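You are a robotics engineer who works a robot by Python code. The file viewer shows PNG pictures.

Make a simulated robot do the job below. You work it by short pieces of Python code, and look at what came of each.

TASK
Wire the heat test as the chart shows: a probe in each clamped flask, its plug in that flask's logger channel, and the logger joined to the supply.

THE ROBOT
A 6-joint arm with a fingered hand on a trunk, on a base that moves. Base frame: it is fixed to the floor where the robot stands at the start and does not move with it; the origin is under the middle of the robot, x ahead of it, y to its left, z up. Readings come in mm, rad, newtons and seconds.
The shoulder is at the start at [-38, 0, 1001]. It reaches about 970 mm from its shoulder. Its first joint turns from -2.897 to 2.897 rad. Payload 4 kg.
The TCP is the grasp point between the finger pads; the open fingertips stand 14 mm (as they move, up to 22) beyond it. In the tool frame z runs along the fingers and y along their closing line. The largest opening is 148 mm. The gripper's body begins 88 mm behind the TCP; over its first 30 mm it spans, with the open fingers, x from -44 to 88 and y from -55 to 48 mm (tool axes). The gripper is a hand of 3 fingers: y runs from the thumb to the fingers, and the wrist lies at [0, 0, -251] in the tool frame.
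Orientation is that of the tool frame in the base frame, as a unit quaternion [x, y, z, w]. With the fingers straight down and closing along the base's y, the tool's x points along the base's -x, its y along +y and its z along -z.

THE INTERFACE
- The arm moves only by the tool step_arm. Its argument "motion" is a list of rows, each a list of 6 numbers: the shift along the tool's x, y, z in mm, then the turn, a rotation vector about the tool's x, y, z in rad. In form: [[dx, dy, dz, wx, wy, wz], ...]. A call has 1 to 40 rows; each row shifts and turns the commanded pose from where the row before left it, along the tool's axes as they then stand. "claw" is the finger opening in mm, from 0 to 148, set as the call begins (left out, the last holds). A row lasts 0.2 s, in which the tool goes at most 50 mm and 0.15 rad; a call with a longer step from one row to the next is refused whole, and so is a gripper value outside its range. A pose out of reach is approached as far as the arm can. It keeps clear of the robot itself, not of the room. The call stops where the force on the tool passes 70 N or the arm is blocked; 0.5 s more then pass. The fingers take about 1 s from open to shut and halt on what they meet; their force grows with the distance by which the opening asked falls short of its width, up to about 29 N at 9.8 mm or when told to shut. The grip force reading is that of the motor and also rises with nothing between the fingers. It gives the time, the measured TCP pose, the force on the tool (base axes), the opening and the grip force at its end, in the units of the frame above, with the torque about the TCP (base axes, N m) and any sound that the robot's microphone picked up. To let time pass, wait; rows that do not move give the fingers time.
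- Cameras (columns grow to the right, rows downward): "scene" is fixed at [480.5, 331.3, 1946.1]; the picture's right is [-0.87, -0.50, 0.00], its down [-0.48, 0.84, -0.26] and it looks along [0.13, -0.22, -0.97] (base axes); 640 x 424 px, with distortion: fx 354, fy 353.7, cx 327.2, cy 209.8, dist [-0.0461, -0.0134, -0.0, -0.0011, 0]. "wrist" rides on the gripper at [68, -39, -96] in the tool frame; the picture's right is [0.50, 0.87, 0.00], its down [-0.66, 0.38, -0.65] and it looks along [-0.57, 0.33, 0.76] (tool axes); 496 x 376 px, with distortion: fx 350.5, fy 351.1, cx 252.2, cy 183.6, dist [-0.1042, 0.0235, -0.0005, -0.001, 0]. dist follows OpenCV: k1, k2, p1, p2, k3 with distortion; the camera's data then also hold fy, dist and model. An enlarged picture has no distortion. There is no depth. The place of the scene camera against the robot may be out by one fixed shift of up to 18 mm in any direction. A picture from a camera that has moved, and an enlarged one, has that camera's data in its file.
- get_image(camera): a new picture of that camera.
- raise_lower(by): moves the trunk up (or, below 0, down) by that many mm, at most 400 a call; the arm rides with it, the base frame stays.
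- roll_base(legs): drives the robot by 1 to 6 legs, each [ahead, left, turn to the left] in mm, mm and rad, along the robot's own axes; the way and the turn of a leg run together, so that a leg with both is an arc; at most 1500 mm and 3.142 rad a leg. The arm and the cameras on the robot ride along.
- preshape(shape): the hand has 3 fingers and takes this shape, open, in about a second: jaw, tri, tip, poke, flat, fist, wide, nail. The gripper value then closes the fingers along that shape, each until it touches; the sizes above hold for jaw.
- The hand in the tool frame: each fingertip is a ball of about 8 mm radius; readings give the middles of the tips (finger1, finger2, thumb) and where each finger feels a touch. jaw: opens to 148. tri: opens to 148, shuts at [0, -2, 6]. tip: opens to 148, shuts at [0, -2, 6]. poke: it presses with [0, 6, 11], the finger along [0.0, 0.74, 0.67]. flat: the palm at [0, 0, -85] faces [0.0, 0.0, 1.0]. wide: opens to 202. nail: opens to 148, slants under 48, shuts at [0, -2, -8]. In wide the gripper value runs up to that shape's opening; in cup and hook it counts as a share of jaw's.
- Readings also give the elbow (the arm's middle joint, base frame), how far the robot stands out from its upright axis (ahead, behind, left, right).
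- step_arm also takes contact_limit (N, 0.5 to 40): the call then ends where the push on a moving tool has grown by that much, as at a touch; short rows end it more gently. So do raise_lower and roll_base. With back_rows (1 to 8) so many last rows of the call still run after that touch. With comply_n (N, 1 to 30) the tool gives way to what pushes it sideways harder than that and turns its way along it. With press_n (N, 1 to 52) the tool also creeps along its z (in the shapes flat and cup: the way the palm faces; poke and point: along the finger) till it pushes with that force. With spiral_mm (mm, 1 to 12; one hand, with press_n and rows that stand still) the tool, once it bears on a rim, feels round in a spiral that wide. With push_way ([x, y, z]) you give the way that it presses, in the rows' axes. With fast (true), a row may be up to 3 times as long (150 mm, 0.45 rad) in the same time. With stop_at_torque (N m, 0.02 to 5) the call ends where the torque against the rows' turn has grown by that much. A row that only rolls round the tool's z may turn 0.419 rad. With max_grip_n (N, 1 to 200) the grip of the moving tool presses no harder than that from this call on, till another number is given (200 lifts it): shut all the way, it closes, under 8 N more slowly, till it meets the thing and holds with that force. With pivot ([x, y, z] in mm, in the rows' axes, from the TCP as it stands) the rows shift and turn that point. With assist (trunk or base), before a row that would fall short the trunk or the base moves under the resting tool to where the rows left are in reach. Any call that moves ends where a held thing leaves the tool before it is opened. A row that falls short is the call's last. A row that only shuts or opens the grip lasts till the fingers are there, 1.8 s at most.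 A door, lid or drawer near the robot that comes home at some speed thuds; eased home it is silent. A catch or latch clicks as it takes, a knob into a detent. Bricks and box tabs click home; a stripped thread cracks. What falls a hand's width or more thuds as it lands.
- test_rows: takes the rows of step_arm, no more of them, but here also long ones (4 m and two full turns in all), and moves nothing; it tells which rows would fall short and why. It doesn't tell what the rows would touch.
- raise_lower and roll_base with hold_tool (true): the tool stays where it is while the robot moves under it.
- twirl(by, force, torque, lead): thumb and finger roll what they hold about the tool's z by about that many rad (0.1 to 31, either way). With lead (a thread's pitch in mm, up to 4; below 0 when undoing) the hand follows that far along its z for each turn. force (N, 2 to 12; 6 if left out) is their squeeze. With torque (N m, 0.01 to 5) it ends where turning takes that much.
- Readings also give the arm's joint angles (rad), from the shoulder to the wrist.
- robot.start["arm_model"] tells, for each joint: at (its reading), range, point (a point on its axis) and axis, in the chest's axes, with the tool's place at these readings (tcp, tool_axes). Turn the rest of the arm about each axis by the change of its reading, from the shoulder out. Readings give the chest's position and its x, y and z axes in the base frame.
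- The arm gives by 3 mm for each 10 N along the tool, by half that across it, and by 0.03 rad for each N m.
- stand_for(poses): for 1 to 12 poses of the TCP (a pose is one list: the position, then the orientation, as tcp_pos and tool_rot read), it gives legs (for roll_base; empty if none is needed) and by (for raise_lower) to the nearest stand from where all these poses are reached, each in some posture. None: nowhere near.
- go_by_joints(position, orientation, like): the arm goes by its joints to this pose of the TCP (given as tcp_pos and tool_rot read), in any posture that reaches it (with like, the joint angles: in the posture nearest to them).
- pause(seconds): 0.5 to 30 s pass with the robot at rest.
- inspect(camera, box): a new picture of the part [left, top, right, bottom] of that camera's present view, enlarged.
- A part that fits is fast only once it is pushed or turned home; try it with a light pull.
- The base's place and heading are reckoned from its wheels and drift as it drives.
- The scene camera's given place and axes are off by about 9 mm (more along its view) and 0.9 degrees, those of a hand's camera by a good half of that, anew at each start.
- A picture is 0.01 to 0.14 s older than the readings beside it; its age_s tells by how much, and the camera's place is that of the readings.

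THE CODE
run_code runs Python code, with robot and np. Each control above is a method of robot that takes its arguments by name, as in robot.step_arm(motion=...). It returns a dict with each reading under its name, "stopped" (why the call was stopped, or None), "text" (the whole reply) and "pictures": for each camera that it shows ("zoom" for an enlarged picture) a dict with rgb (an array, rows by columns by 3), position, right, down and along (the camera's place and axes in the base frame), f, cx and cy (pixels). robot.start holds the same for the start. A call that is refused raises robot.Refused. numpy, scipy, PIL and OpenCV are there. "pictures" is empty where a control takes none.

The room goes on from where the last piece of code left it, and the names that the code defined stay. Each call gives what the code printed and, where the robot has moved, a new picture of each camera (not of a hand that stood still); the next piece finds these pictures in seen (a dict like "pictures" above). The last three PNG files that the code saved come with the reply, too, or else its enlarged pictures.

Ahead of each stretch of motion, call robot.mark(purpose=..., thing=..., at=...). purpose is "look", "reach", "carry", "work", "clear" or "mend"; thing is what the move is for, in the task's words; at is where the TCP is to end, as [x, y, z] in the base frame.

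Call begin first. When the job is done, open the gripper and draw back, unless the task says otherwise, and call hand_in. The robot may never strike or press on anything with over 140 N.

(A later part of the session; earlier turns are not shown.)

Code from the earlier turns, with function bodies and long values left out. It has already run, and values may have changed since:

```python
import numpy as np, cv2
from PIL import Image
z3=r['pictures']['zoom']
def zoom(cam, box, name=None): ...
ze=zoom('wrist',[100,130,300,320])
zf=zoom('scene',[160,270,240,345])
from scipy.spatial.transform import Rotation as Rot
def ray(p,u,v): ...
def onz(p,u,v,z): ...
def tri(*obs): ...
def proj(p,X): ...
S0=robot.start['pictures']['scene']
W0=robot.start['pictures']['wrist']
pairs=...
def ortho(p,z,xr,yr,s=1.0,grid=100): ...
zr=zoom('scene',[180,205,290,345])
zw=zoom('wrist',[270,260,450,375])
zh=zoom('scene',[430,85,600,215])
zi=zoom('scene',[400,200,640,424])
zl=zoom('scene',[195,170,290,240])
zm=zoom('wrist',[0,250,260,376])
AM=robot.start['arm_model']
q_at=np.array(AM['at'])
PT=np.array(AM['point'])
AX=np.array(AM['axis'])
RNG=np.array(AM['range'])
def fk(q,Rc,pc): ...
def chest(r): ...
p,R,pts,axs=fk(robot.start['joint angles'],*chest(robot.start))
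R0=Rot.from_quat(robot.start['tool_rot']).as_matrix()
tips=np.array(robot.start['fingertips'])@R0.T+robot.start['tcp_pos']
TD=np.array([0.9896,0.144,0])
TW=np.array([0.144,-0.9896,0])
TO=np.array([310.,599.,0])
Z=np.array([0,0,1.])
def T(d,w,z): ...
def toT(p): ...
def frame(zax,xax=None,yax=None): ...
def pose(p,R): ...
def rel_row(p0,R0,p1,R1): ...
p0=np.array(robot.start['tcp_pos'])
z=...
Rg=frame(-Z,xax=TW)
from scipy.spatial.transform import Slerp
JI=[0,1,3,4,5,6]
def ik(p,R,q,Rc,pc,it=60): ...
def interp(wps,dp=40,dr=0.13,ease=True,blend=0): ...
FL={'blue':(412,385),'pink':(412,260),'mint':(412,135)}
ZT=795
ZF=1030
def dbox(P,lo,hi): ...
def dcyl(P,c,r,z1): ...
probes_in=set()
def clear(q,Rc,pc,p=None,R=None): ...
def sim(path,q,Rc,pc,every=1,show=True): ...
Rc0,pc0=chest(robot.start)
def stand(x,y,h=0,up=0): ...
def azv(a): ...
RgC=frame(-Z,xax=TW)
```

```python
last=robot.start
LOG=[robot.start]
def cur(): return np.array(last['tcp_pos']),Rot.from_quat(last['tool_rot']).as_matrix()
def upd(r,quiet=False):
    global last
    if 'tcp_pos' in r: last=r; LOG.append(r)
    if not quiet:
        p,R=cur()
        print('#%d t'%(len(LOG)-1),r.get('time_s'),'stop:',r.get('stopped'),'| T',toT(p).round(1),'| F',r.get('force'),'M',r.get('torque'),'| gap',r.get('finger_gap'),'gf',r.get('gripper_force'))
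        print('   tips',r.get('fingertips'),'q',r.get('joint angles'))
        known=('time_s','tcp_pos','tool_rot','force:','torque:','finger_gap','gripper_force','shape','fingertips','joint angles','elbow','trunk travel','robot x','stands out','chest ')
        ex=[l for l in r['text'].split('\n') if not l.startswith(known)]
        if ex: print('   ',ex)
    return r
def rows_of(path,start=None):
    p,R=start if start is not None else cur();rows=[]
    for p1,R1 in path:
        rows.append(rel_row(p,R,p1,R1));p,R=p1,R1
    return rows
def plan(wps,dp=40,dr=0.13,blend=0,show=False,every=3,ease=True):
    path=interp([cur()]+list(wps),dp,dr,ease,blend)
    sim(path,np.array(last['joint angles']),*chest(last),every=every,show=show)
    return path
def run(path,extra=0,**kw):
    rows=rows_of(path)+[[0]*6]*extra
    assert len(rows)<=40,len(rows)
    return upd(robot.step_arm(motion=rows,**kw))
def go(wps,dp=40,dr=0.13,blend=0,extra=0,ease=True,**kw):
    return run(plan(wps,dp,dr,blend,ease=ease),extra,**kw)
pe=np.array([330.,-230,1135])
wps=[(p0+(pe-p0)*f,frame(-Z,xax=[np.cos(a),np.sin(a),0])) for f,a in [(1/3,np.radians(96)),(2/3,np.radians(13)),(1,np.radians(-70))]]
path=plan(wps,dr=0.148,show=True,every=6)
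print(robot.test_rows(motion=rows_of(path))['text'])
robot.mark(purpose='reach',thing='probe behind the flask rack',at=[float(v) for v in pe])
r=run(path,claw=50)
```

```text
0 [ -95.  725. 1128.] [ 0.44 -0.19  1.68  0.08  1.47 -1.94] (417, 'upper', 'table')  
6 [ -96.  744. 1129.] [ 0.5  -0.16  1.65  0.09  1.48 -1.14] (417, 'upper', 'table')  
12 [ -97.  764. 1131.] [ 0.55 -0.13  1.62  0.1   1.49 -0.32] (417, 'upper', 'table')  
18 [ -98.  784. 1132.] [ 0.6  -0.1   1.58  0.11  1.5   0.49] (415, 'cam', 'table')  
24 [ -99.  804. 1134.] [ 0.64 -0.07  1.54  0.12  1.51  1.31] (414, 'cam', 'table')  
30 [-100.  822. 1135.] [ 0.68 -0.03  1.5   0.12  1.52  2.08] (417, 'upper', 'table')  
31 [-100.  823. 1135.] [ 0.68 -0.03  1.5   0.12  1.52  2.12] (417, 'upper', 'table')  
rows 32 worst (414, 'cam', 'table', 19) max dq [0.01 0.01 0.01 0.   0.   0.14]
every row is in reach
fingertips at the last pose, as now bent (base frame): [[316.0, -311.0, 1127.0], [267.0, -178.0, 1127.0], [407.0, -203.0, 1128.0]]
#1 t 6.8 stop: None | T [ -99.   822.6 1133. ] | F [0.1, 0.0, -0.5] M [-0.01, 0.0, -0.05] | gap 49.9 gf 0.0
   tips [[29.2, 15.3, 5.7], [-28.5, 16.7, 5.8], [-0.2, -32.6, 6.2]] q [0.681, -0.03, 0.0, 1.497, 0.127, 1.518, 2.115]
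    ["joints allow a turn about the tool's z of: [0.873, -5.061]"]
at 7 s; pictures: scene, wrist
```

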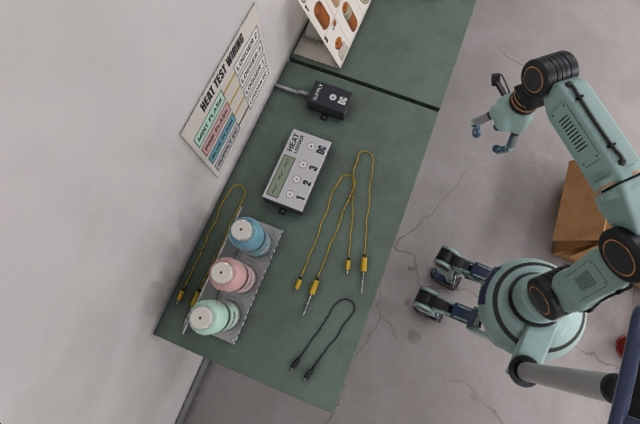

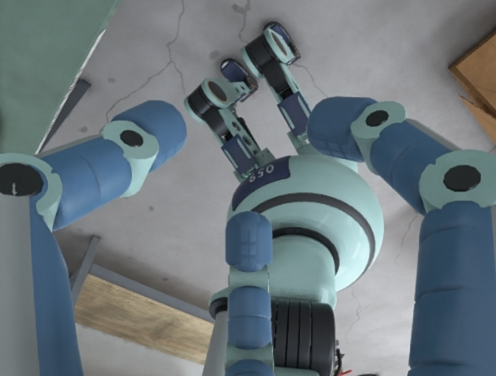

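```python
W1=last['pictures']['wrist'];S1=last['pictures']['scene']
z=zoom('wrist',[30,200,250,376]); zA=z
zB=zoom('wrist',[0,0,320,200])
zC=zoom('scene',[450,40,600,170])
print('foot',onz(W1,97,237,0),'tableleg',onz(W1,87,82,0))
for zz in (0,200,400,450,700): print(zz,onz(W1,85,272,zz),onz(W1,208,320,zz),onz(W1,78,322,zz),onz(W1,207,364,zz))
```

```text
Traceback (most recent call last):
  File "code12", line 2, in <module>
    W1=last['pictures']['wrist'];S1=last['pictures']['scene']
       ~~~~~~~~~~~~~~~~^^^^^^^^^
KeyError: 'wrist'
at 7 s; pictures: none, as the robot has not moved
```

```python
PICS={0:dict(robot.start['pictures'])}
def keep():
    i=len(LOG)-1; PICS.setdefault(i,{}).update({k:v for k,v in seen.items() if k in('scene','wrist')}); return PICS[i]
P=keep();W1=P['wrist'];S1=P['scene']
zA=zoom('wrist',[30,200,250,376])
zB=zoom('wrist',[0,0,320,200])
zC=zoom('scene',[450,40,600,170])
print('foot',onz(W1,97,237,0),'tableleg',onz(W1,87,82,0))
for zz in (0,200,400,450,700): print(zz,onz(W1,85,272,zz),onz(W1,208,320,zz),onz(W1,78,322,zz),onz(W1,207,364,zz))
```

```text
1.98 times; it has an f, cx and cy of its own (375, 496, 3) 692.4 485.2 -32.4
1.45 times; it has an f, cx and cy of its own (375, 496, 3) 508.1 394.2 303.8
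3.02 times; it has an f, cx and cy of its own (422, 640, 3) 1068.6 -303.6 543.3
foot [-176.5  1308.84    0.  ] tableleg [369.27 559.76   0.  ]
0 [-317.33 1662.35    0.  ] [-1216.13  1481.96     0.  ] [-642.1 2297.6    0. ] [-1787.15  2066.36     0.  ]
200 [-202.12 1346.05  200.  ] [-954.67 1195.01  200.  ] [-474.04 1877.93  200.  ] [-1432.77  1684.32   200.  ]
400 [ -86.91 1029.74  400.  ] [-693.2   908.06  400.  ] [-305.98 1458.25  400.  ] [-1078.39  1302.27   400.  ]
450 [-58.1  950.66 450.  ] [-627.84  836.32  450.  ] [-263.97 1353.34  450.  ] [-989.79 1206.76  450.  ]
700 [ 85.91 555.28 700.  ] [-301.01  477.63  700.  ] [-53.9  828.74 700.  ] [-546.82  729.2   700.  ]
at 7 s; pictures: 041_zoom.png, 042_zoom.png, 043_zoom.png
```

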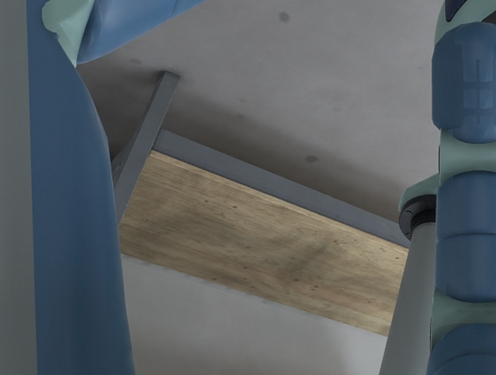

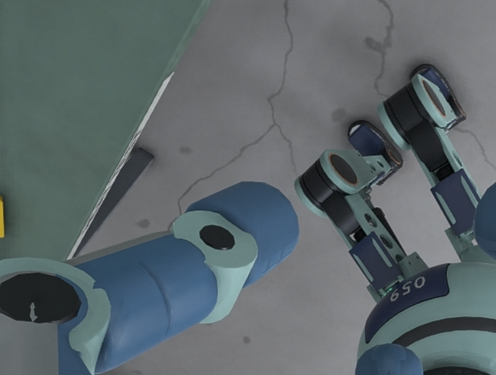

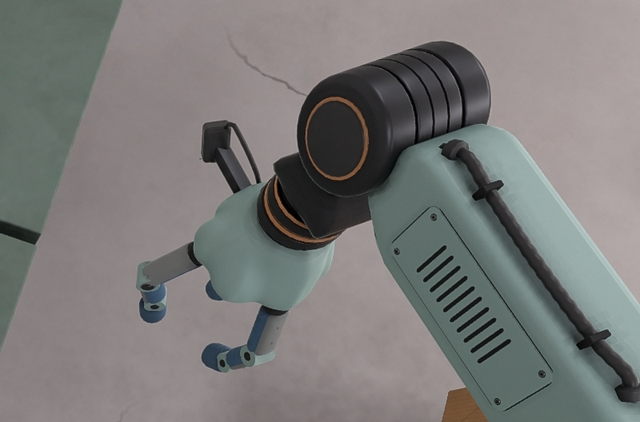

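```python
def intool(pic,r):
    p=np.array(r['tcp_pos']);R=Rot.from_quat(r['tool_rot']).as_matrix()
    q=dict(pic);q['position']=R.T@(np.array(pic['position'])-p)
    for k in('right','down','along'): q[k]=R.T@np.array(pic[k])
    return q
def onplane(p,u,v,n,c):
    o,d=ray(p,u,v);n=np.array(n);return o+d*(c-n@o)/(n@d)
Wt=intool(W1,last);print(Wt['position'],proj(Wt,np.array(last['fingertips'])))
e1=np.array([.866,.5,0]);n1=np.array([.5,-.866,0])
for nm,uv in [('thumb dip',(132,137)),('thumb pip',(18,178))]:
    X=onplane(Wt,*uv,[1,0,0],10);print(nm,X)
for nm,uv in [('f1 dip',(376,118)),('f1 pip',(461,178))]:
    X=onplane(Wt,*uv,n1,10);print(nm,X@e1,X[2])
Wt0=intool(W0,robot.start)
print('open: thumb',onplane(Wt0,2,87,[1,0,0],10),'f1',onplane(Wt0,488,80,n1,10)@e1,onplane(Wt0,488,80,n1,10)[2])
St=intool(zC,last)
print(proj(St,np.array(last['fingertips'])),proj(St,[[68,-39,-96],[0,0,-85],[0,0,-136]]))
zD=zoom('scene',[460,65,545,160])
```

```text
[ 69.51 -38.55 -96.26] [[331.14 124.92]
 [250.   226.42]
 [166.07 127.73]]
thumb dip [ 10.   -40.96 -19.34]
thumb pip [ 10.   -57.31 -45.93]
f1 dip 46.048739362037026 -13.61004402827362
f1 pip 55.349723476905545 -44.52761335864922
open: thumb [ 10.   -74.06 -22.01] f1 71.94050413800431 -15.803715806194319
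[[203.64 289.31]
 [201.84 351.53]
 [144.31 312.07]] [[195.59 168.49]
 [236.25 262.36]
 [271.21 225.72]]
4.24 times; it has an f, cx and cy of its own (422, 640, 3) 1501.6 -442.6 635.6
at 7 s; pictures: 044_zoom.png
```

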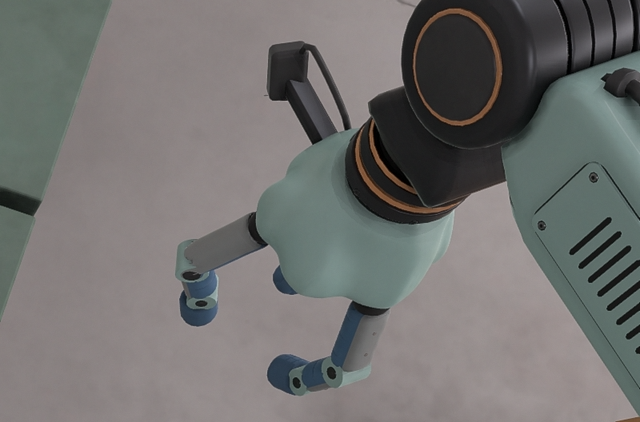

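```python
robot.mark(purpose='reach',thing='probe behind the flask rack',at=[728.,600.,1133.])
r=upd(robot.roll_base(legs=[[105,825,0],[293,5,0]]))
print(r['robot x, y, heading'],r['chest position'],r['chest axes'],r['stands out'])
```

```text
#2 t 16.4 stop: None | T [ 403.1   34.1 1133.5] | F [-0.3, -0.1, 0.1] M [-0.01, 0.03, 0.0] | gap 49.9 gf 0.2
   tips [[29.2, 15.3, 5.7], [-28.5, 16.7, 5.8], [-0.2, -32.6, 6.2]] q [0.681, -0.03, 0.0, 1.499, 0.127, 1.518, 2.112]
[383.1, 849.3, 0.009] [314.9, 852.0, 1006.9] [[0.9805, 0.005, -0.1963], [-0.0051, 1.0, 0.0001], [0.1963, 0.0009, 0.9805]] [417.0, 315.0, 332.0, 306.0]
at 16 s; pictures: scene, wrist
```

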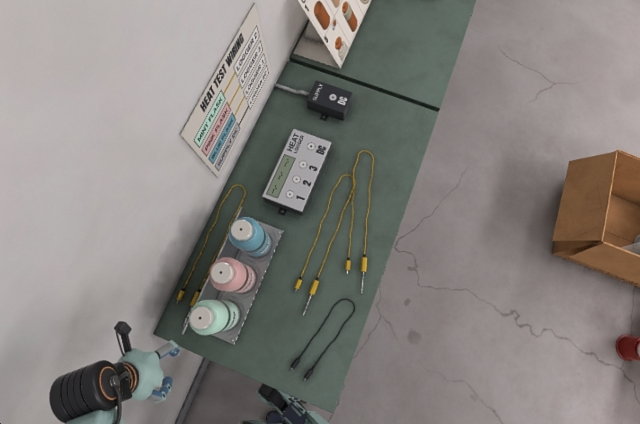

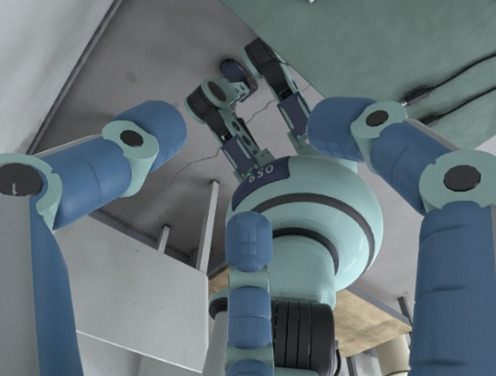

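```python
P=keep();W2=P['wrist'];S2=P['scene']
zS2=zoom('scene',[105,315,205,410])
CAM=dict(position=np.array([69.0,-38.8,-96.2]),right=np.array([0.4995,0.8664,0]),down=np.array([-0.6559,0.3781,-0.6534]),along=np.array([-0.5661,0.3263,0.7569]),f=350.5,fy=351.1,cx=252.2,cy=183.6,dist=W0['dist'])
def camat(p,R):
    c=dict(CAM);c['position']=p+R@CAM['position']
    for k in('right','down','along'): c[k]=R@CAM[k]
    return c
def Rt(ax,deg): return Rot.from_rotvec(np.array(ax,float)/np.linalg.norm(ax)*np.radians(deg)).as_matrix()
RV=frame(-Z*np.cos(.42)+azv(70)*np.sin(.42),xax=azv(85))
pV=T(490,150,1100)
print(proj(camat(pV,RV),[T(521,146,803),T(570,137,803),T(412,135,1030),T(412,260,1030),T(463,66,947)]))
path=plan([(pV,RV)],dp=30,dr=0.1,show=True,every=2)
robot.mark(purpose='reach',thing='probe behind the flask rack',at=[float(v) for v in pV])
r=run(path)
```

```text
4.10 times; it has an f, cx and cy of its own (422, 640, 3) 1451.6 1047.9 -435.9
[[202.2   94.08]
 [160.67  77.85]
 [333.85 227.36]
 [459.26  48.52]
 [207.22 223.97]]
0 [ 411.   45. 1130.] [ 0.67 -0.02  1.49  0.11  1.47  2.13] (124, 'cam', 'wall')  
2 [ 444.   88. 1118.] [0.65 0.03 1.48 0.04 1.29 2.22] (101, 'cam', 'wall')  
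4 [ 476.  132. 1105.] [ 0.62  0.09  1.47 -0.05  1.11  2.34] (77, 'cam', 'wall')  
6 [ 490.  150. 1100.] [ 0.61  0.11  1.46 -0.1   1.04  2.4 ] (67, 'cam', 'wall')  
rows 7 worst (67, 'cam', 'wall', 6) max dq [0.01 0.03 0.01 0.05 0.09 0.06]
#3 t 18.3 stop: None | T [ 490.5  148.8 1101.6] | F [0.0, 0.0, 0.2] M [-0.01, 0.01, 0.0] | gap 50.0 gf 0.0
   tips [[29.2, 15.3, 5.7], [-28.5, 16.7, 5.8], [-0.2, -32.6, 6.2]] q [0.607, 0.112, 0.0, 1.461, -0.098, 1.033, 2.398]
    ["joints allow a turn about the tool's z of: [0.524, -5.411]"]
at 18 s; pictures: scene, wrist, 047_zoom.png
```

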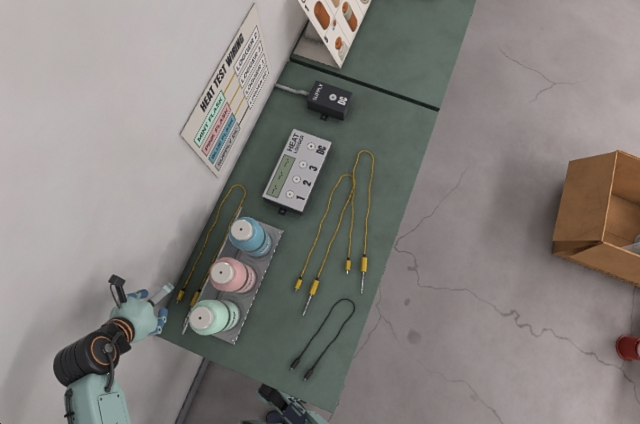

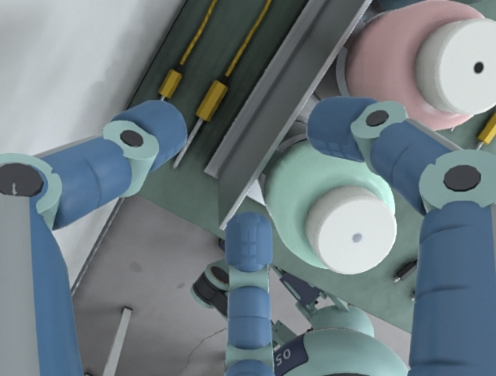

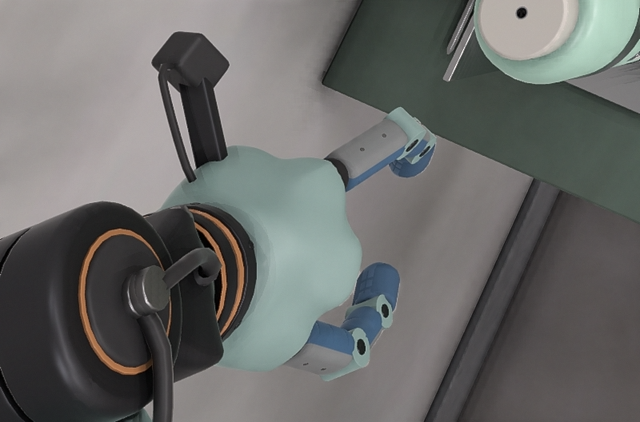

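```python
P=keep();W3=P['wrist'];S3=P['scene']
z3a=zoom('wrist',[130,50,290,240])
z3b=zoom('wrist',[290,0,496,290])
z3s=zoom('scene',[100,265,215,350])
def tipsW(r): return np.array(r['fingertips'])@Rot.from_quat(r['tool_rot']).as_matrix().T+r['tcp_pos']
print(proj(zS2,tipsW(LOG[2])),proj(z3s,tipsW(LOG[3])))
```

```text
1.93 times; it has an f, cx and cy of its own (375, 496, 3) 677.5 331.9 264.5
1.21 times; it has an f, cx and cy of its own (375, 496, 3) 422.8 161.6 238.7
4.73 times; it has an f, cx and cy of its own (422, 640, 3) 1673.0 1140.0 -262.5
[[424.09 165.71]
 [396.6  284.62]
 [320.31 209.32]] [[397.33 126.65]
 [372.81 232.71]
 [288.87 151.99]]
at 18 s; pictures: 050_zoom.png, 051_zoom.png, 052_zoom.png
```

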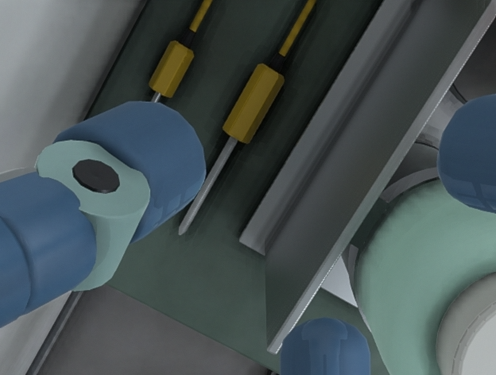

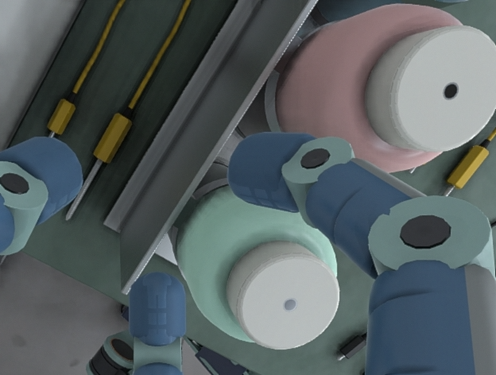

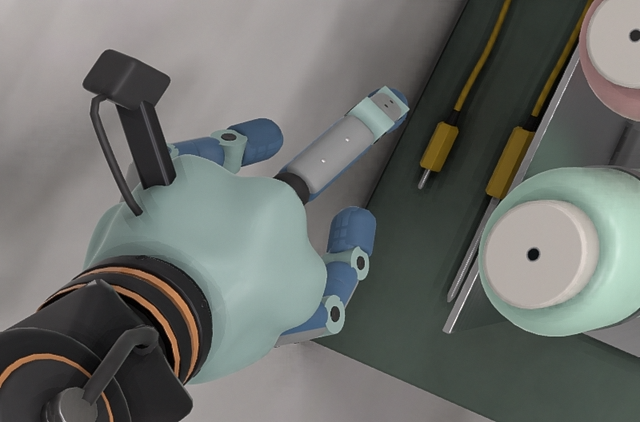

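```python
from scipy.optimize import least_squares
def blob(pic,u,v,r=7,dark=True):
    g=pic['rgb'].astype(float).mean(2)
    for _ in range(3):
        yy,xx=np.mgrid[:g.shape[0],:g.shape[1]];m=np.hypot(xx-u,yy-v)<=r
        hi=np.percentile(g[m],80);lo=g[m].min()
        w=np.clip((hi-g)/(hi-lo)-0.3,0,None)*m
        u,v=(w*xx).sum()/w.sum(),(w*yy).sum()/w.sum()
    return u,v
OBS=[]  # name, pic, cam, log index, u, v, sigma
STAND={0:0,1:0,2:1,3:1}
def ob(name,pic,cam,i,u,v,s=1.5,r=0):
    if r: u,v=blob(pic,u,v,r)
    OBS.append((name,pic,cam,i,u,v,s))
for k,((a,ua,va),(b,ub,vb)) in [(k,v) for k,v in pairs.items() if k not in('logtab','DC','ch3','ch2','supply')]:
    ob(k,a,'s',0,ua,va,2);ob(k,b,'w',0,ub,vb,2)
for k,u,v in [('DC',296,203),('ch3',275,250),('ch2',258,289),('ch1',241,328),('supply',353,73)]: ob(k,z3,'s',0,u,v,0.7,5)
for k,u,v in [('DC',146,263),('ch3',221,278),('ch2',277,289)]: ob(k,ze,'w',0,u,v,0.7,5)
ob('supply',zm,'w',0,70,106,0.8,5)
for k,a,b in [('rackRF',(466,76),(67,57)),('rackLF',(318,417),(451,141)),('screwRF',(456,81),(73,71)),('screwLF',(315,405),(438,149)),('plateR',(342,7),(22,308))]:
    ob(k,zr,'s',0,*a);ob(k,zw,'w',0,*b)
ob('blue',zl,'s',0,311,356,0.8,12);ob('pink',zf,'s',0,440,14,0.8,10);ob('mint',zf,'s',0,322,267,0.8,12)
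ob('pink',z3b,'w',3,451,91,0.7,11);ob('mint',z3b,'w',3,290,305,0.7,9)
ob('plateL',zf,'s',0,223,356);ob('plateL',z3a,'w',3,273,351)
ob('probeC tip',zf,'s',0,227,322);ob('probeC tip',z3a,'w',3,181,234)
ob('probeC front',zf,'s',0,279,198,2.5);ob('probeC front',z3a,'w',3,235,138,2)
ob('probeC back',zf,'s',0,314,124,2.5);ob('probeC back',z3a,'w',3,271,69,2)
ob('plugC front',zf,'s',0,203,168,2);ob('plugC front',z3a,'w',3,160,93,2)
ob('plugC back',zf,'s',0,225,117,2);ob('plugC back',z3a,'w',3,184,45,2)
ob('probeB front',z3b,'w',3,455,184,2)
TIPS=[(zh,'s',0,0,253,370,3),(zh,'s',0,1,83,279,3),(zD,'s',1,1,284,371,3),(zD,'s',1,0,199,307,4),(zS2,'s',2,1,378,281,4),(zS2,'s',2,0,411,158,5),(z3s,'s',3,1,355,226,4),(z3s,'s',3,2,264,137,4),
      (W1,'w',1,0,331,122,4),(W1,'w',1,1,248,230,3),(W1,'w',1,2,162,127,4)]
def corr_scene(pic,x):
    Rr=Rot.from_rotvec(x[3:6]).as_matrix();q=dict(pic);q['position']=np.array(pic['position'])+x[:3]
    for k in('right','down','along'): q[k]=Rr@np.array(pic[k])
    return q
def odo(o):   # odometry frame -> world
    Rz=Rot.from_euler('z',o[2]).as_matrix();c=np.array([600.,400,0]);return Rz,c-Rz@c+[o[0],o[1],0]
def corr_wrist(pic,i,x,o):
    Rt_=Rot.from_quat(LOG[i]['tool_rot']).as_matrix();Rr=Rot.from_rotvec(Rt_@x[3:6]).as_matrix();Rz,t=odo(o)
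    q=dict(pic);q['position']=Rz@(np.array(pic['position'])+Rt_@x[:3])+t
    for k in('right','down','along'): q[k]=Rz@Rr@np.array(pic[k])
    return q
SAME=[['DC','ch3','ch2','ch1'],['blue','pink','mint'],['rackRF','rackLF'],['screwRF','screwLF'],['plateR','plateL'],
      ['probeA front','probeA back','probeB front','probeB back','probeC front','probeC back'],['plugA back','plugB back','plugC back','plugC front']]
FIX=[]  # (name, axis, value, sigma)
CAL={}
def bundle(verbose=True):
    names=sorted({o[0] for o in OBS});ns=max(STAND.values())
    st=lambda i:STAND[max(k for k in STAND if k<=i)]
    X0=[]
    for n in names:
        if n in CAL.get('pts',{}): X0.append(CAL['pts'][n]);continue
        oo=[o for o in OBS if o[0]==n]
        X0.append(tri(*[(o[1],o[4],o[5]) for o in oo])[0] if len({(o[2],o[3] if o[2]=='w' else 0) for o in oo})>1 else onz(oo[0][1],oo[0][4],oo[0][5],900))
    n0=12+3*ns
    def unpack(x): return x[:6],x[6:12],np.r_[np.zeros(3),x[12:n0]].reshape(-1,3),dict(zip(names,x[n0:].reshape(-1,3)))
    def res(x):
        xs,xw,od,pts=unpack(x);r=[]
        for n,pic,c,i,u,v,s in OBS:
            q=corr_scene(pic,xs) if c=='s' else corr_wrist(pic,i,xw,od[st(i)])
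            s=np.hypot(s,pic['f']*(0.0004 if c=='s' else 0.002))
            r+=list((proj(q,pts[n])[0]-[u,v])/s)
        for pic,c,i,k,u,v,s in TIPS:
            Rz,t=odo(od[st(i)]);q=corr_scene(pic,xs) if c=='s' else corr_wrist(pic,i,xw,od[st(i)])
            r+=list((proj(q,Rz@tipsW(LOG[i])[k]+t)[0]-[u,v])/s)
        for g in SAME:
            zs=np.array([pts[n][2] for n in g if n in pts]);r+=list((zs-zs.mean())/0.6)
        for n,a,val,s in FIX: r.append((pts[n][a]-val)/s)
        r+=list(xs/[12,12,14,.011,.011,.011])+list(xw/[3.5,3.5,3.5,.007,.007,.007])+list((od[1:]/[20,20,.02]).ravel())
        return np.array(r)
    x0=np.r_[np.zeros(n0),np.ravel(X0)]
    sc=np.r_[[1,1,1,.001,.001,.001]*2,[1,1,.001]*ns,np.ones(3*len(names))]
    s=least_squares(res,x0,x_scale=sc,loss='soft_l1',f_scale=2)
    xs,xw,od,pts=unpack(s.x);CAL.update(xs=xs,xw=xw,od=od,pts=pts)
    sd=np.sqrt(np.diag(np.linalg.pinv(s.jac.T@s.jac)))
    print('rms',np.sqrt(np.mean(s.fun**2)),'scene',xs[:3],np.degrees(xs[3:]),'wrist',xw[:3],np.degrees(xw[3:]),'+-',sd[6:9],'odo',od[1:]*[1,1,57.3])
    for j,o in enumerate(OBS):
        if np.abs(s.fun[2*j:2*j+2]).max()>2.5: print('  outlier',o[0],o[2],o[3],s.fun[2*j:2*j+2])
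    if verbose:
        for j,n in enumerate(names): print('%-13s'%n,toT(W2O(pts[n])).round(1),sd[n0+3*j:n0+3*j+3].round(1))
def W2O(X):
    Rz,t=odo(CAL['od'][-1]);return Rz.T@(np.array(X)-t)
def pt(n): return W2O(CAL['pts'][n])
def cs(pic):   # scene picture, corrected, in the present odometry frame
    q=corr_scene(pic,CAL['xs']);Rz,t=odo(CAL['od'][-1]);q['position']=Rz.T@(q['position']-t)
    for k in('right','down','along'): q[k]=Rz.T@q[k]
    return q
def cw(pic,i=-1): return corr_wrist(pic,i,CAL['xw'],np.zeros(3))
bundle()
```

```text
rms 1.766620555692196 scene [  1.86  -0.07 -14.27] [-0.27  0.1   0.66] wrist [ 1.33 -0.72 -0.59] [-0.51  0.1   0.17] +- [1.15 1.   1.37] odo [[ 5.3  -5.92  0.67]]
DC            [358.4 733.6 857.1] [3.7 2.7 3.5]
blue          [ 399.9  375.2 1037.6] [4.  3.8 2.1]
ch1           [358.3 554.9 857.1] [3.7 3.  3.5]
ch2           [358.2 609.5 857. ] [3.7 2.8 3.5]
ch3           [358.3 664.1 857.1] [3.7 2.7 3.5]
mint          [ 399.7  137.5 1037.5] [4.5 5.  2. ]
pink          [ 399.3  255.8 1037.7] [4.2 4.4 2. ]
plateL        [451.6  69.2 950.4] [5.  5.6 3. ]
plateR        [452.3 443.9 950.3] [4.5 3.8 3.1]
plugA back    [110.7 432.9 809.1] [2.5 2.9 4.1]
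plugA tip     [ 98.4 391.1 808.4] [2.5 3.1 4.3]
plugB back    [229.6 321.5 809. ] [3.3 3.8 4.1]
plugB tip     [228.7 278.8 808.6] [3.5 4.  4.7]
plugC back    [557.  152.9 809. ] [5.8 5.4 4.1]
plugC front   [555.7 123.  809. ] [5.8 5.6 4.1]
probeA back   [ 66.7 460.8 811.2] [2.2 2.6 3.8]
probeA front  [ 53.7 416.2 811.2] [2.3 2.8 3.8]
probeA tip    [ 35.2 351.1 810.1] [2.4 3.3 4.3]
probeB back   [179.8 338.2 811.1] [3.  3.5 3.8]
probeB front  [179.  292.5 811.2] [3.2 3.7 3.8]
probeB tip    [178.8 224.6 809.9] [3.3 4.3 4.7]
probeC back   [508.3 168.  811.2] [5.4 5.2 3.8]
probeC front  [507.1 123.9 811.2] [5.5 5.5 3.8]
probeC tip    [505.6  54.3 806.3] [5.6 5.9 6. ]
rackLF        [340.3  69.5 803.3] [4.7 5.6 4.8]
rackRF        [341.1 445.5 803.4] [4.  3.5 4.7]
screwLF       [347.3  79.9 808.8] [4.7 5.6 4.8]
screwRF       [348.5 436.3 809. ] [4.1 3.5 4.7]
supply        [358.  931.5 858.7] [4.1 3.4 3.9]
at 18 s; pictures: none, as the robot has not moved
```

```python
def clear(q,Rc,pc,p=None,R=None):
    pp,RR,pts,axs=fk(q,Rc,pc)
    if p is None: p,R=pp,RR
    parts={}
    wr=pts[5];fa=(pts[4]-wr)/np.linalg.norm(pts[4]-wr)
    parts['fore']=(wr+np.outer(np.arange(70,350,20),fa),55)
    parts['upper']=(pts[1]+np.outer(np.linspace(0,1,12),pts[3]-pts[1]),60)
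    parts['wrist']=(wr+np.outer([-20,0,20],axs[5]),42)
    ring=lambda r,z:[[r*np.cos(a),r*np.sin(a),z] for a in np.linspace(0,2*np.pi,16,endpoint=False)]
    parts['palm']=(np.array(ring(39,-96)+ring(39,-115)+ring(32,-132)+ring(28,-160)+ring(28,-190)+ring(28,-215))@R.T+p,9)
    parts['cam']=(np.array([[69,-39,-96],[80,-46,-112]])@R.T+p,18)
    parts['knuckle']=(np.array([[r*np.cos(a),r*np.sin(a),z] for a in np.radians([30,150,270]) for r,z in((57,-45),(45,-65),(43,-18))])@R.T+p,10)
    best=(1e9,'','')
    for k,(P,r) in parts.items():
        Pt=np.stack([(P-TO)@TD,(P-TO)@TW,P[:,2]],1)+SH
        D={'table':dbox(Pt,(-10,0,0),(592,2200,ZT)),'wall':596-Pt[:,0],'plate':dbox(Pt,(450,69,0),(454.5,445,951)),
           'logger':dbox(Pt,(298,517,0),(436,772,857)),'supply':dbox(Pt,(310,885,0),(435,980,860))}
        for f,c in FL.items():
            D[f]=np.minimum(dcyl(Pt,c,31,ZF),dcyl(Pt,c,46,ZF-35))
            if f in probes_in: D[f]=np.minimum(D[f],dcyl(Pt,c,10,ZF+70))
        for o,dv in D.items():
            c=dv.min()-r
            if c<best[0]: best=(round(float(c)),k,o)
    return best
SH=np.zeros(3);ZT=802;ZF=1038;FL={'blue':(400,375),'pink':(400,256),'mint':(400,137)}
RgC=frame(-Z*np.cos(.045)-TD*np.sin(.045),xax=TW)
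path=plan([(T(510,147,1060),RgC),(T(510,147,915),RgC)],dp=30,dr=0.1,blend=1,show=True,every=2)
robot.mark(purpose='reach',thing='probe behind the flask rack',at=[float(v) for v in T(506,146,816)])
r=run(path)
```

```text
0 [ 492.  149. 1097.] [ 0.61  0.14  1.42 -0.07  1.09  2.38] (43, 'knuckle', 'wall')  
2 [ 500.  148. 1081.] [0.63 0.28 1.23 0.01 1.3  2.36] (31, 'knuckle', 'wall')  
4 [ 508.  147. 1061.] [0.64 0.42 1.05 0.07 1.5  2.36] (20, 'knuckle', 'wall')  
6 [ 510.  147. 1018.] [0.64 0.46 1.09 0.09 1.46 2.36] (17, 'cam', 'wall')  
8 [510. 147. 965.] [0.63 0.48 1.21 0.09 1.32 2.36] (17, 'cam', 'wall')  
10 [510. 147. 922.] [0.62 0.51 1.29 0.09 1.21 2.36] (17, 'cam', 'wall')  
11 [510. 147. 915.] [0.62 0.52 1.3  0.09 1.2  2.36] (17, 'cam', 'wall')  
rows 12 worst (17, 'cam', 'wall', 6) max dq [0.01 0.07 0.1  0.04 0.11 0.01]
#4 t 21.0 stop: None | T [509.  147.1 912.7] | F [-0.9, 0.4, 0.0] M [0.02, -0.01, 0.01] | gap 50.0 gf 0.1
   tips [[29.2, 15.3, 5.7], [-28.5, 16.7, 5.8], [-0.2, -32.6, 6.2]] q [0.618, 0.52, 0.0, 1.3, 0.089, 1.199, 2.363]
    ["joints allow a turn about the tool's z of: [0.524, -5.236]"]
at 21 s; pictures: scene, wrist
```

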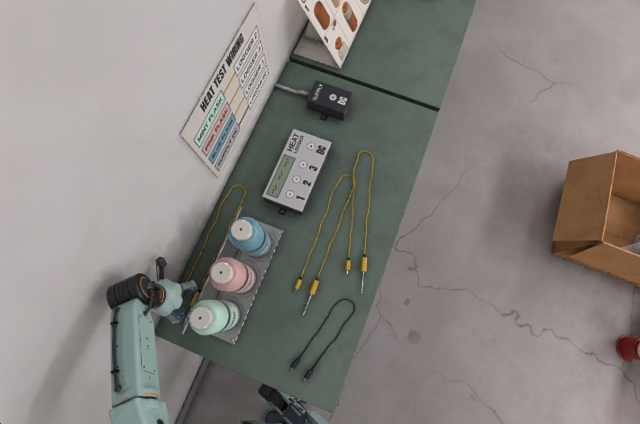

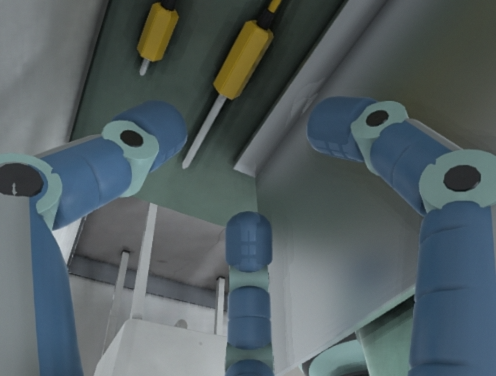

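```python
P=keep();W4=P['wrist'];S4=P['scene']
z4a=zoom('wrist',[110,0,310,180])
z4s=zoom('scene',[135,250,225,345])
Image.fromarray(cv2.resize(z4a['rgb'],None,fx=2,fy=2,interpolation=cv2.INTER_CUBIC)).save('a.png')
Image.fromarray(z4s['rgb']).save('b.png')
print(proj(cw(z4a),[pt(n) for n in('probeC tip','probeC front','probeC back','plugC front','plugC back')])*2)
```

```text
2.00 times; it has an f, cx and cy of its own (375, 496, 3) 699.9 336.4 382.2
4.30 times; it has an f, cx and cy of its own (422, 640, 3) 1523.7 963.6 -173.8
[[411.61 701.58]
 [574.86 408.87]
 [714.54 143.31]
 [267.21 260.1 ]
 [332.48  57.09]]
at 21 s; pictures: a.png, b.png
```

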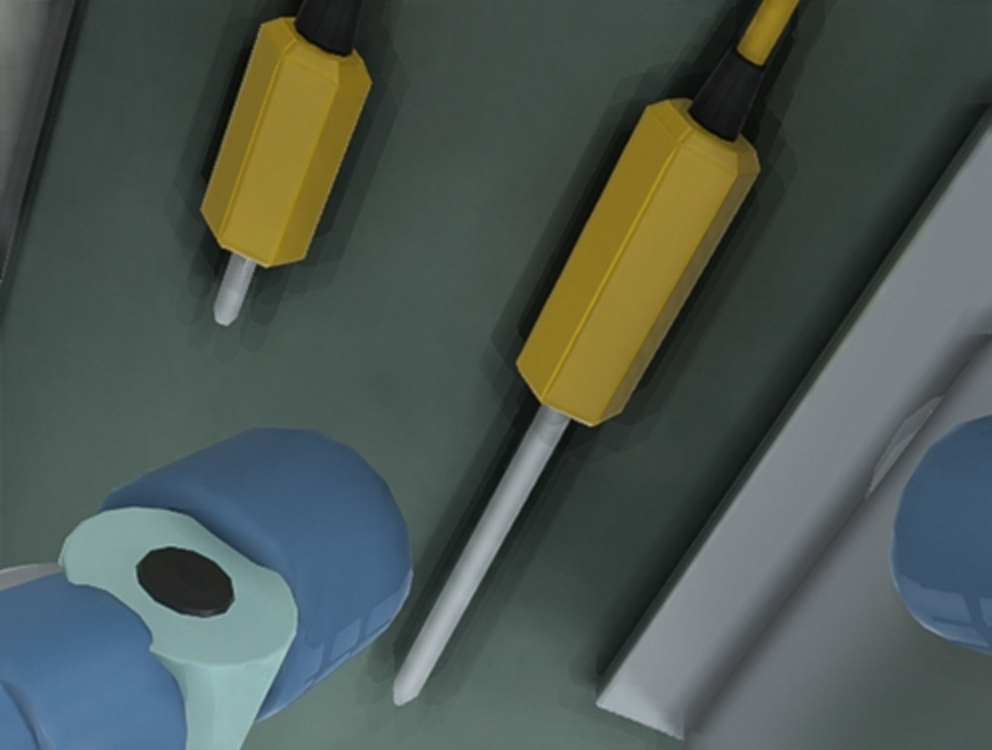

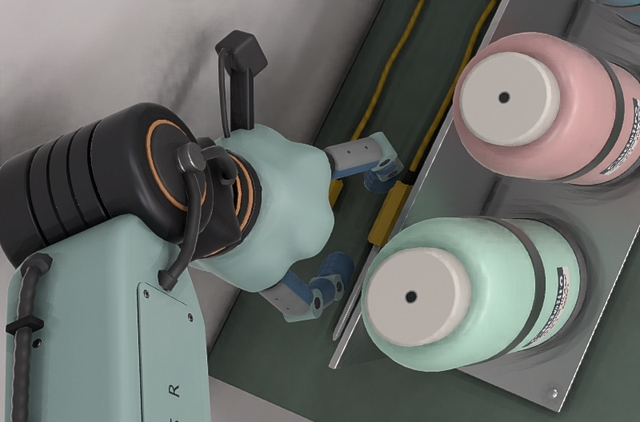

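```python
OBS[:]=[o for o in OBS if not(o[0] in('probeC front','plugC front') and o[3]==3)]
ob('probeC front',z3a,'w',3,237,134,2);ob('plugC front',z3a,'w',3,162,90,2)
for n,u,v in [('probeC tip',401,703),('probeC front',567,394),('probeC back',717,127),('plugC front',251,240),('plugC back',326,42),('plugC tip',224,324)]:
    ob(n,z4a,'w',4,u/2-.25,v/2-.25,2)
ob('plugC tip',zf,'s',0,192,190)
ob('rackLB',z4a,'w',4,598/2,703/2);ob('rackLB',z3a,'w',3,240,241)
SAME[2].append('rackLB')
ob('plateL',W4,'w',4,275,372,6)
OBS.pop()
TIPS+=[(z4s,'s',4,1,339,264,4),(z4s,'s',4,0,378,181,4)]
bundle()
for pic,c,i,k,u,v,s in TIPS:
    od=CAL['od'][STAND[max(kk for kk in STAND if kk<=i)]];Rz,t=odo(od);q=corr_scene(pic,CAL['xs']) if c=='s' else corr_wrist(pic,i,CAL['xw'],od)
    print(c,i,k,proj(q,Rz@tipsW(LOG[i])[k]+t)[0]-[u,v])
c4=cw(z4a,4)
print('plate foot',toT(onz(c4,685/2,740/2,pt('rackLB')[2])),'table back edge',toT(onz(c4,70/2,0,802)),toT(onz(c4,0,330/2,802)))
```

```text
rms 1.6708466191584284 scene [ -1.01  -1.84 -15.47] [-0.25 -0.18  0.46] wrist [1.47 0.02 0.13] [-0.36  0.07  0.47] +- [1.06 0.9  1.29] odo [[ 7.82 -8.77  0.86]]
DC            [355.6 733.9 855.7] [3.  2.1 2.1]
blue          [ 398.8  375.3 1036.3] [3.3 3.1 1.7]
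ch1           [356.8 555.  855.7] [2.9 2.5 2.2]
ch2           [356.3 609.7 855.6] [2.9 2.3 2.1]
ch3           [356.  664.3 855.7] [2.9 2.2 2.1]
mint          [ 400.1  137.2 1036.3] [3.8 4.1 1.6]
pink          [ 399.1  255.6 1036.3] [3.5 3.6 1.6]
plateL        [452.7  69.2 949.4] [4.2 4.5 1.9]
plateR        [451.2 444.6 949.3] [3.6 3.2 1.9]
plugA back    [109.9 431.  806.8] [2.1 2.5 2. ]
plugA tip     [ 97.9 389.2 806.6] [2.1 2.7 2.9]
plugB back    [229.7 320.5 806.8] [2.7 3.2 2. ]
plugB tip     [229.1 277.8 806.4] [2.8 3.4 3. ]
plugC back    [558.7 153.6 806.8] [4.2 4.5 2.1]
plugC front   [558.6 124.2 806.7] [4.3 4.7 2. ]
plugC tip     [558.3 110.8 807.3] [4.3 4.8 2.9]
probeA back   [ 65.6 458.6 809.3] [1.9 2.3 1.9]
probeA front  [ 53.  413.8 809.3] [1.9 2.5 1.9]
probeA tip    [ 34.9 348.7 808.3] [2.  2.9 2.9]
probeB back   [179.7 336.9 809.2] [2.5 3.1 1.9]
probeB front  [179.3 291.1 809.3] [2.7 3.2 1.9]
probeB tip    [179.6 223.2 807.6] [2.7 3.6 3. ]
probeC back   [509.2 169.2 809.3] [4.  4.3 1.9]
probeC front  [509.2 125.  809.3] [4.1 4.6 1.9]
probeC tip    [507.7  54.7 806.9] [4.3 4.8 2.1]
rackLB        [473.7  66.6 801.3] [4.3 4.8 2.1]
rackLF        [342.5  69.1 801.1] [3.7 4.6 2.2]
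rackRF        [340.7 445.4 801.3] [3.  3.  2.2]
screwLF       [349.5  79.4 806.2] [3.7 4.6 2.6]
screwRF       [348.3 436.2 806.4] [3.1 3.  2.6]
supply        [353.9 932.1 857.6] [3.5 2.5 3.2]
s 0 0 [-2.84 -0.28]
s 0 1 [-0.18  5.12]
s 1 1 [-0.82 -0.97]
s 1 0 [ 87.04 -25.63]
s 2 1 [ 1.14 -1.76]
s 2 0 [-4.01 -0.01]
s 3 1 [-2.01 -3.57]
s 3 2 [3.11 3.68]
w 1 0 [-2.73  4.79]
w 1 1 [ 1.04 -2.07]
w 1 2 [2.17 4.27]
s 4 1 [ 0.33 -0.52]
s 4 0 [ 0.44 -3.64]
plate foot [454.34  65.67 801.26] table back edge [589.29 141.32 802.  ] [587.69  90.99 802.  ]
at 21 s; pictures: none, as the robot has not moved
```

```python
TIPS[3]=(zD,'s',1,2,199,307,4)
bundle(False)
c=(pt('probeC front')+pt('probeC back'))/2;print(toT(c),toT(pt('plateL')))
cT=toT(c)
r=go([(T(cT[0]-2.0,cT[1],835),RgC)],dp=25)
r=go([(T(cT[0]-2.5,cT[1],811),RgC)],dp=3,ease=False,contact_limit=3)
```

```text
rms 0.4182103331755514 scene [ -2.35  -3.56 -20.94] [-0.26 -0.25  0.37] wrist [0.62 0.43 0.89] [-0.36  0.12  0.51] +- [1.02 0.87 1.26] odo [[  6.18 -12.16   0.83]]
[509.11 147.01 810.12] [452.86  69.43 949.55]
rows 5 worst (9, 'palm', 'plate', 3) max dq [0.   0.02 0.03 0.   0.04 0.  ]
#5 t 22.4 stop: None | T [505.8 148.2 834.6] | F [-1.3, 0.2, -0.7] M [-0.03, 0.0, -0.01] | gap 50.0 gf 0.1
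   tips [[29.2, 15.3, 5.7], [-28.5, 16.7, 5.8], [-0.2, -32.6, 6.2]] q [0.606, 0.6, 0.0, 1.393, 0.091, 1.019, 2.353]
    ["joints allow a turn about the tool's z of: [0.524, -5.236]"]
rows 8 worst (8, 'palm', 'plate', 0) max dq [0.   0.   0.   0.   0.01 0.  ]
#6 t 24.6 stop: stopped in row 8: the force on the tool changed by as much as was asked; the commanded pose now lies on the row's line, as far along as the tool got | T [506.9 146.3 816. ] | F [0.2, -0.1, 0.2] M [0.0, 0.0, 0.01] | gap 49.5 gf 0.1
   tips [[29.2, 15.3, 5.7], [-28.5, 16.7, 5.8], [-0.2, -32.6, 6.2]] q [0.6, 0.623, 0.0, 1.41, 0.093, 0.979, 2.354]
    ['touch: [-, -, [-3.4, -34.4, 14.5]]', "joints allow a turn about the tool's z of: [0.524, -5.236]", "stopped in row 8: the force on the tool changed by as much as was asked; the commanded pose now lies on the row's line, as far along as the tool got"]
at 25 s; pictures: scene, wrist
```

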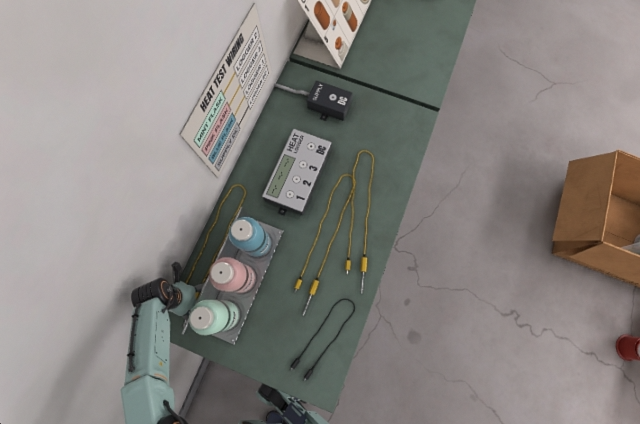

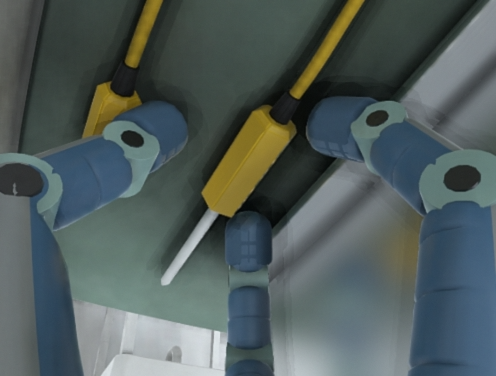

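```python
P=keep();W6=P['wrist']
z6=zoom('wrist',[140,80,330,300])
Image.fromarray(cv2.resize(z6['rgb'],None,fx=2,fy=2,interpolation=cv2.INTER_CUBIC)).save('a.png')
p,R=cur()
for n in ('probeC tip','probeC front','probeC back'):
    print(n,R.T@(pt(n)-p),proj(cw(z6),pt(n))*2)
```

```text
1.67 times; it has an f, cx and cy of its own (375, 496, 3) 586.5 277.5 176.2
probeC tip [-91.28  -1.42   8.  ] [[248.56 689.11]]
probeC front [-21.23  -2.55   5.64] [[439.   410.86]]
probeC back [22.57 -2.36  5.91] [[636.35 127.23]]
at 25 s; pictures: a.png
```

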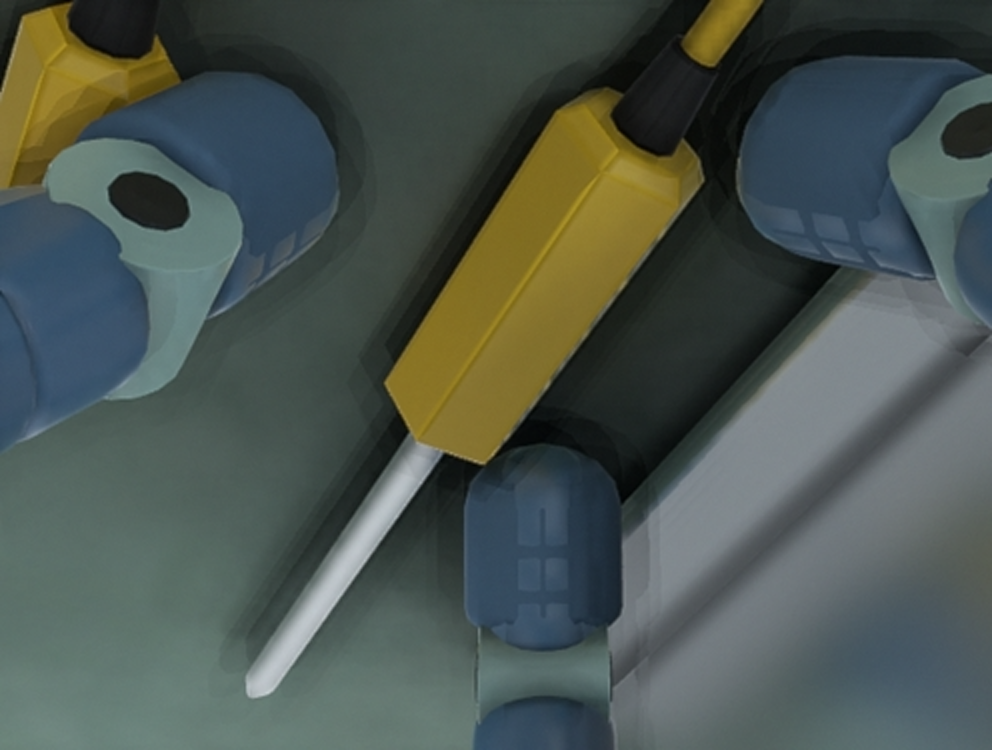

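```python
robot.mark(purpose='reach',thing='probe behind the flask rack',at=last['tcp_pos'])
r=upd(robot.step_arm(motion=[[0]*6],claw=0,max_grip_n=14))
```

```text
#7 t 26.1 stop: None | T [506.8 146.4 816.1] | F [-0.6, 0.8, 1.4] M [0.01, 0.0, -0.01] | gap 20.2 gf 0.1
   tips [[11.3, 7.4, 6.7], [-12.6, 8.5, 6.4], [0.5, -23.3, 6.3]] q [0.6, 0.623, 0.0, 1.408, 0.093, 0.979, 2.354]
    ['mean force: [-0.25, 0.17, 0.67]', 'touch: [[10.8, 1.2, 9.7], [-13.3, 1.2, 9.5], [0.1, -17.1, 8.9]]', "joints allow a turn about the tool's z of: [0.524, -5.236]"]
at 26 s; pictures: scene, wrist
```

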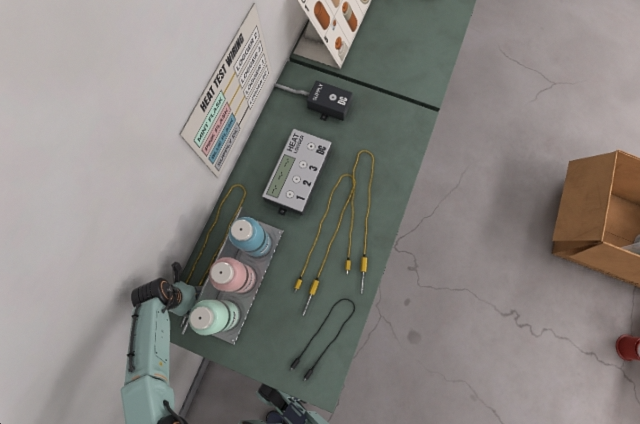

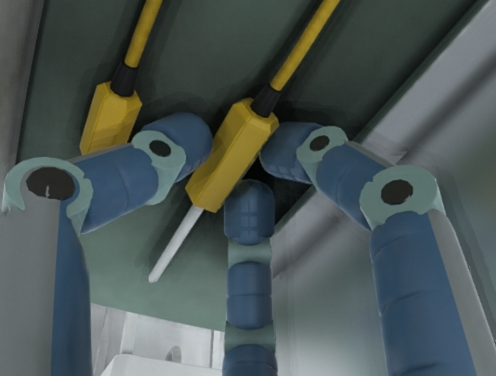

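```python
P=keep()
r=upd(robot.pause(seconds=0.5))
print(r['text'])
```

```text
#8 t 26.6 stop: None | T [507.3 146.2 817.3] | F [-0.6, -0.1, 2.3] M [0.02, -0.01, 0.01] | gap 12.9 gf 5.5
   tips [[6.9, 5.4, 6.7], [-8.0, 6.3, 6.9], [0.0, -25.2, 7.3]] q [0.6, 0.621, 0.0, 1.408, 0.093, 0.981, 2.354]
    ['mean force: [-0.67, 0.11, 1.75]', 'touch: [[5.1, 0.9, 8.6], [-6.3, 0.7, 8.9], [-0.3, -18.6, 7.5]]']
time_s: 26.6
tcp_pos: [833.0, 527.4, 817.3]
tool_rot: [0.758, -0.652, -0.013, 0.019]
force: [-0.6, -0.1, 2.3]
mean force: [-0.67, 0.11, 1.75]
torque: [0.02, -0.01, 0.01]
finger_gap: 12.9
gripper_force: 5.5
shape: jaw
fingertips: [[6.9, 5.4, 6.7], [-8.0, 6.3, 6.9], [0.0, -25.2, 7.3]]
touch: [[5.1, 0.9, 8.6], [-6.3, 0.7, 8.9], [-0.3, -18.6, 7.5]]
joint angles: [0.6, 0.621, 0.0, 1.408, 0.093, 0.981, 2.354]
elbow: [599.3, 709.4, 1236.6]
trunk travel left (down, up): [-150.0, 167.0]
robot x, y, heading: [383.6, 849.3, 0.009]
stands out: [524.0, 316.0, 332.0, 414.0]
chest position: [314.9, 852.1, 1006.8]
chest axes: [[0.9806, 0.0049, -0.1959], [-0.0051, 1.0, -0.0001], [0.1959, 0.0011, 0.9806]]
at 27 s; pictures: scene, wrist
```

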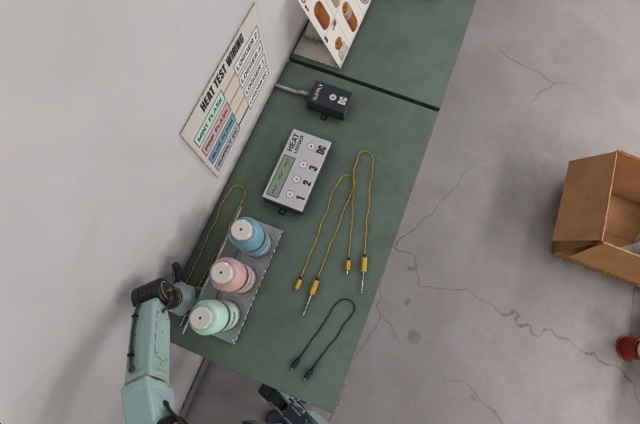

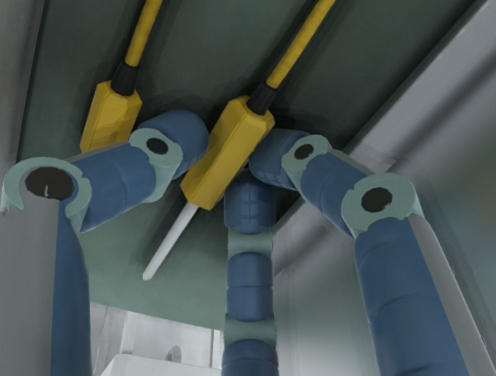

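```python
P=keep()
robot.mark(purpose='carry',thing='probe for the blue flask',at=[float(v) for v in T(399,375,1085)])
r=go([(T(509,146.5,850),RgC)],dp=9)
```

```text
rows 5 worst (9, 'palm', 'plate', 0) max dq [0.   0.01 0.01 0.   0.02 0.  ]
#9 t 28.1 stop: None | T [508.7 146.5 848.7] | F [0.0, -0.1, -0.7] M [-0.01, -0.01, -0.04] | gap 12.1 gf 4.9
   tips [[4.1, 3.0, 5.6], [-7.3, 3.5, 6.1], [-0.5, -21.2, 6.6]] q [0.611, 0.585, 0.0, 1.377, 0.103, 1.054, 2.351]
    ['touch: [-, -, [0.2, -16.7, 8.2]]', "joints allow a turn about the tool's z of: [0.524, -5.236]"]
at 28 s; pictures: scene, wrist
```

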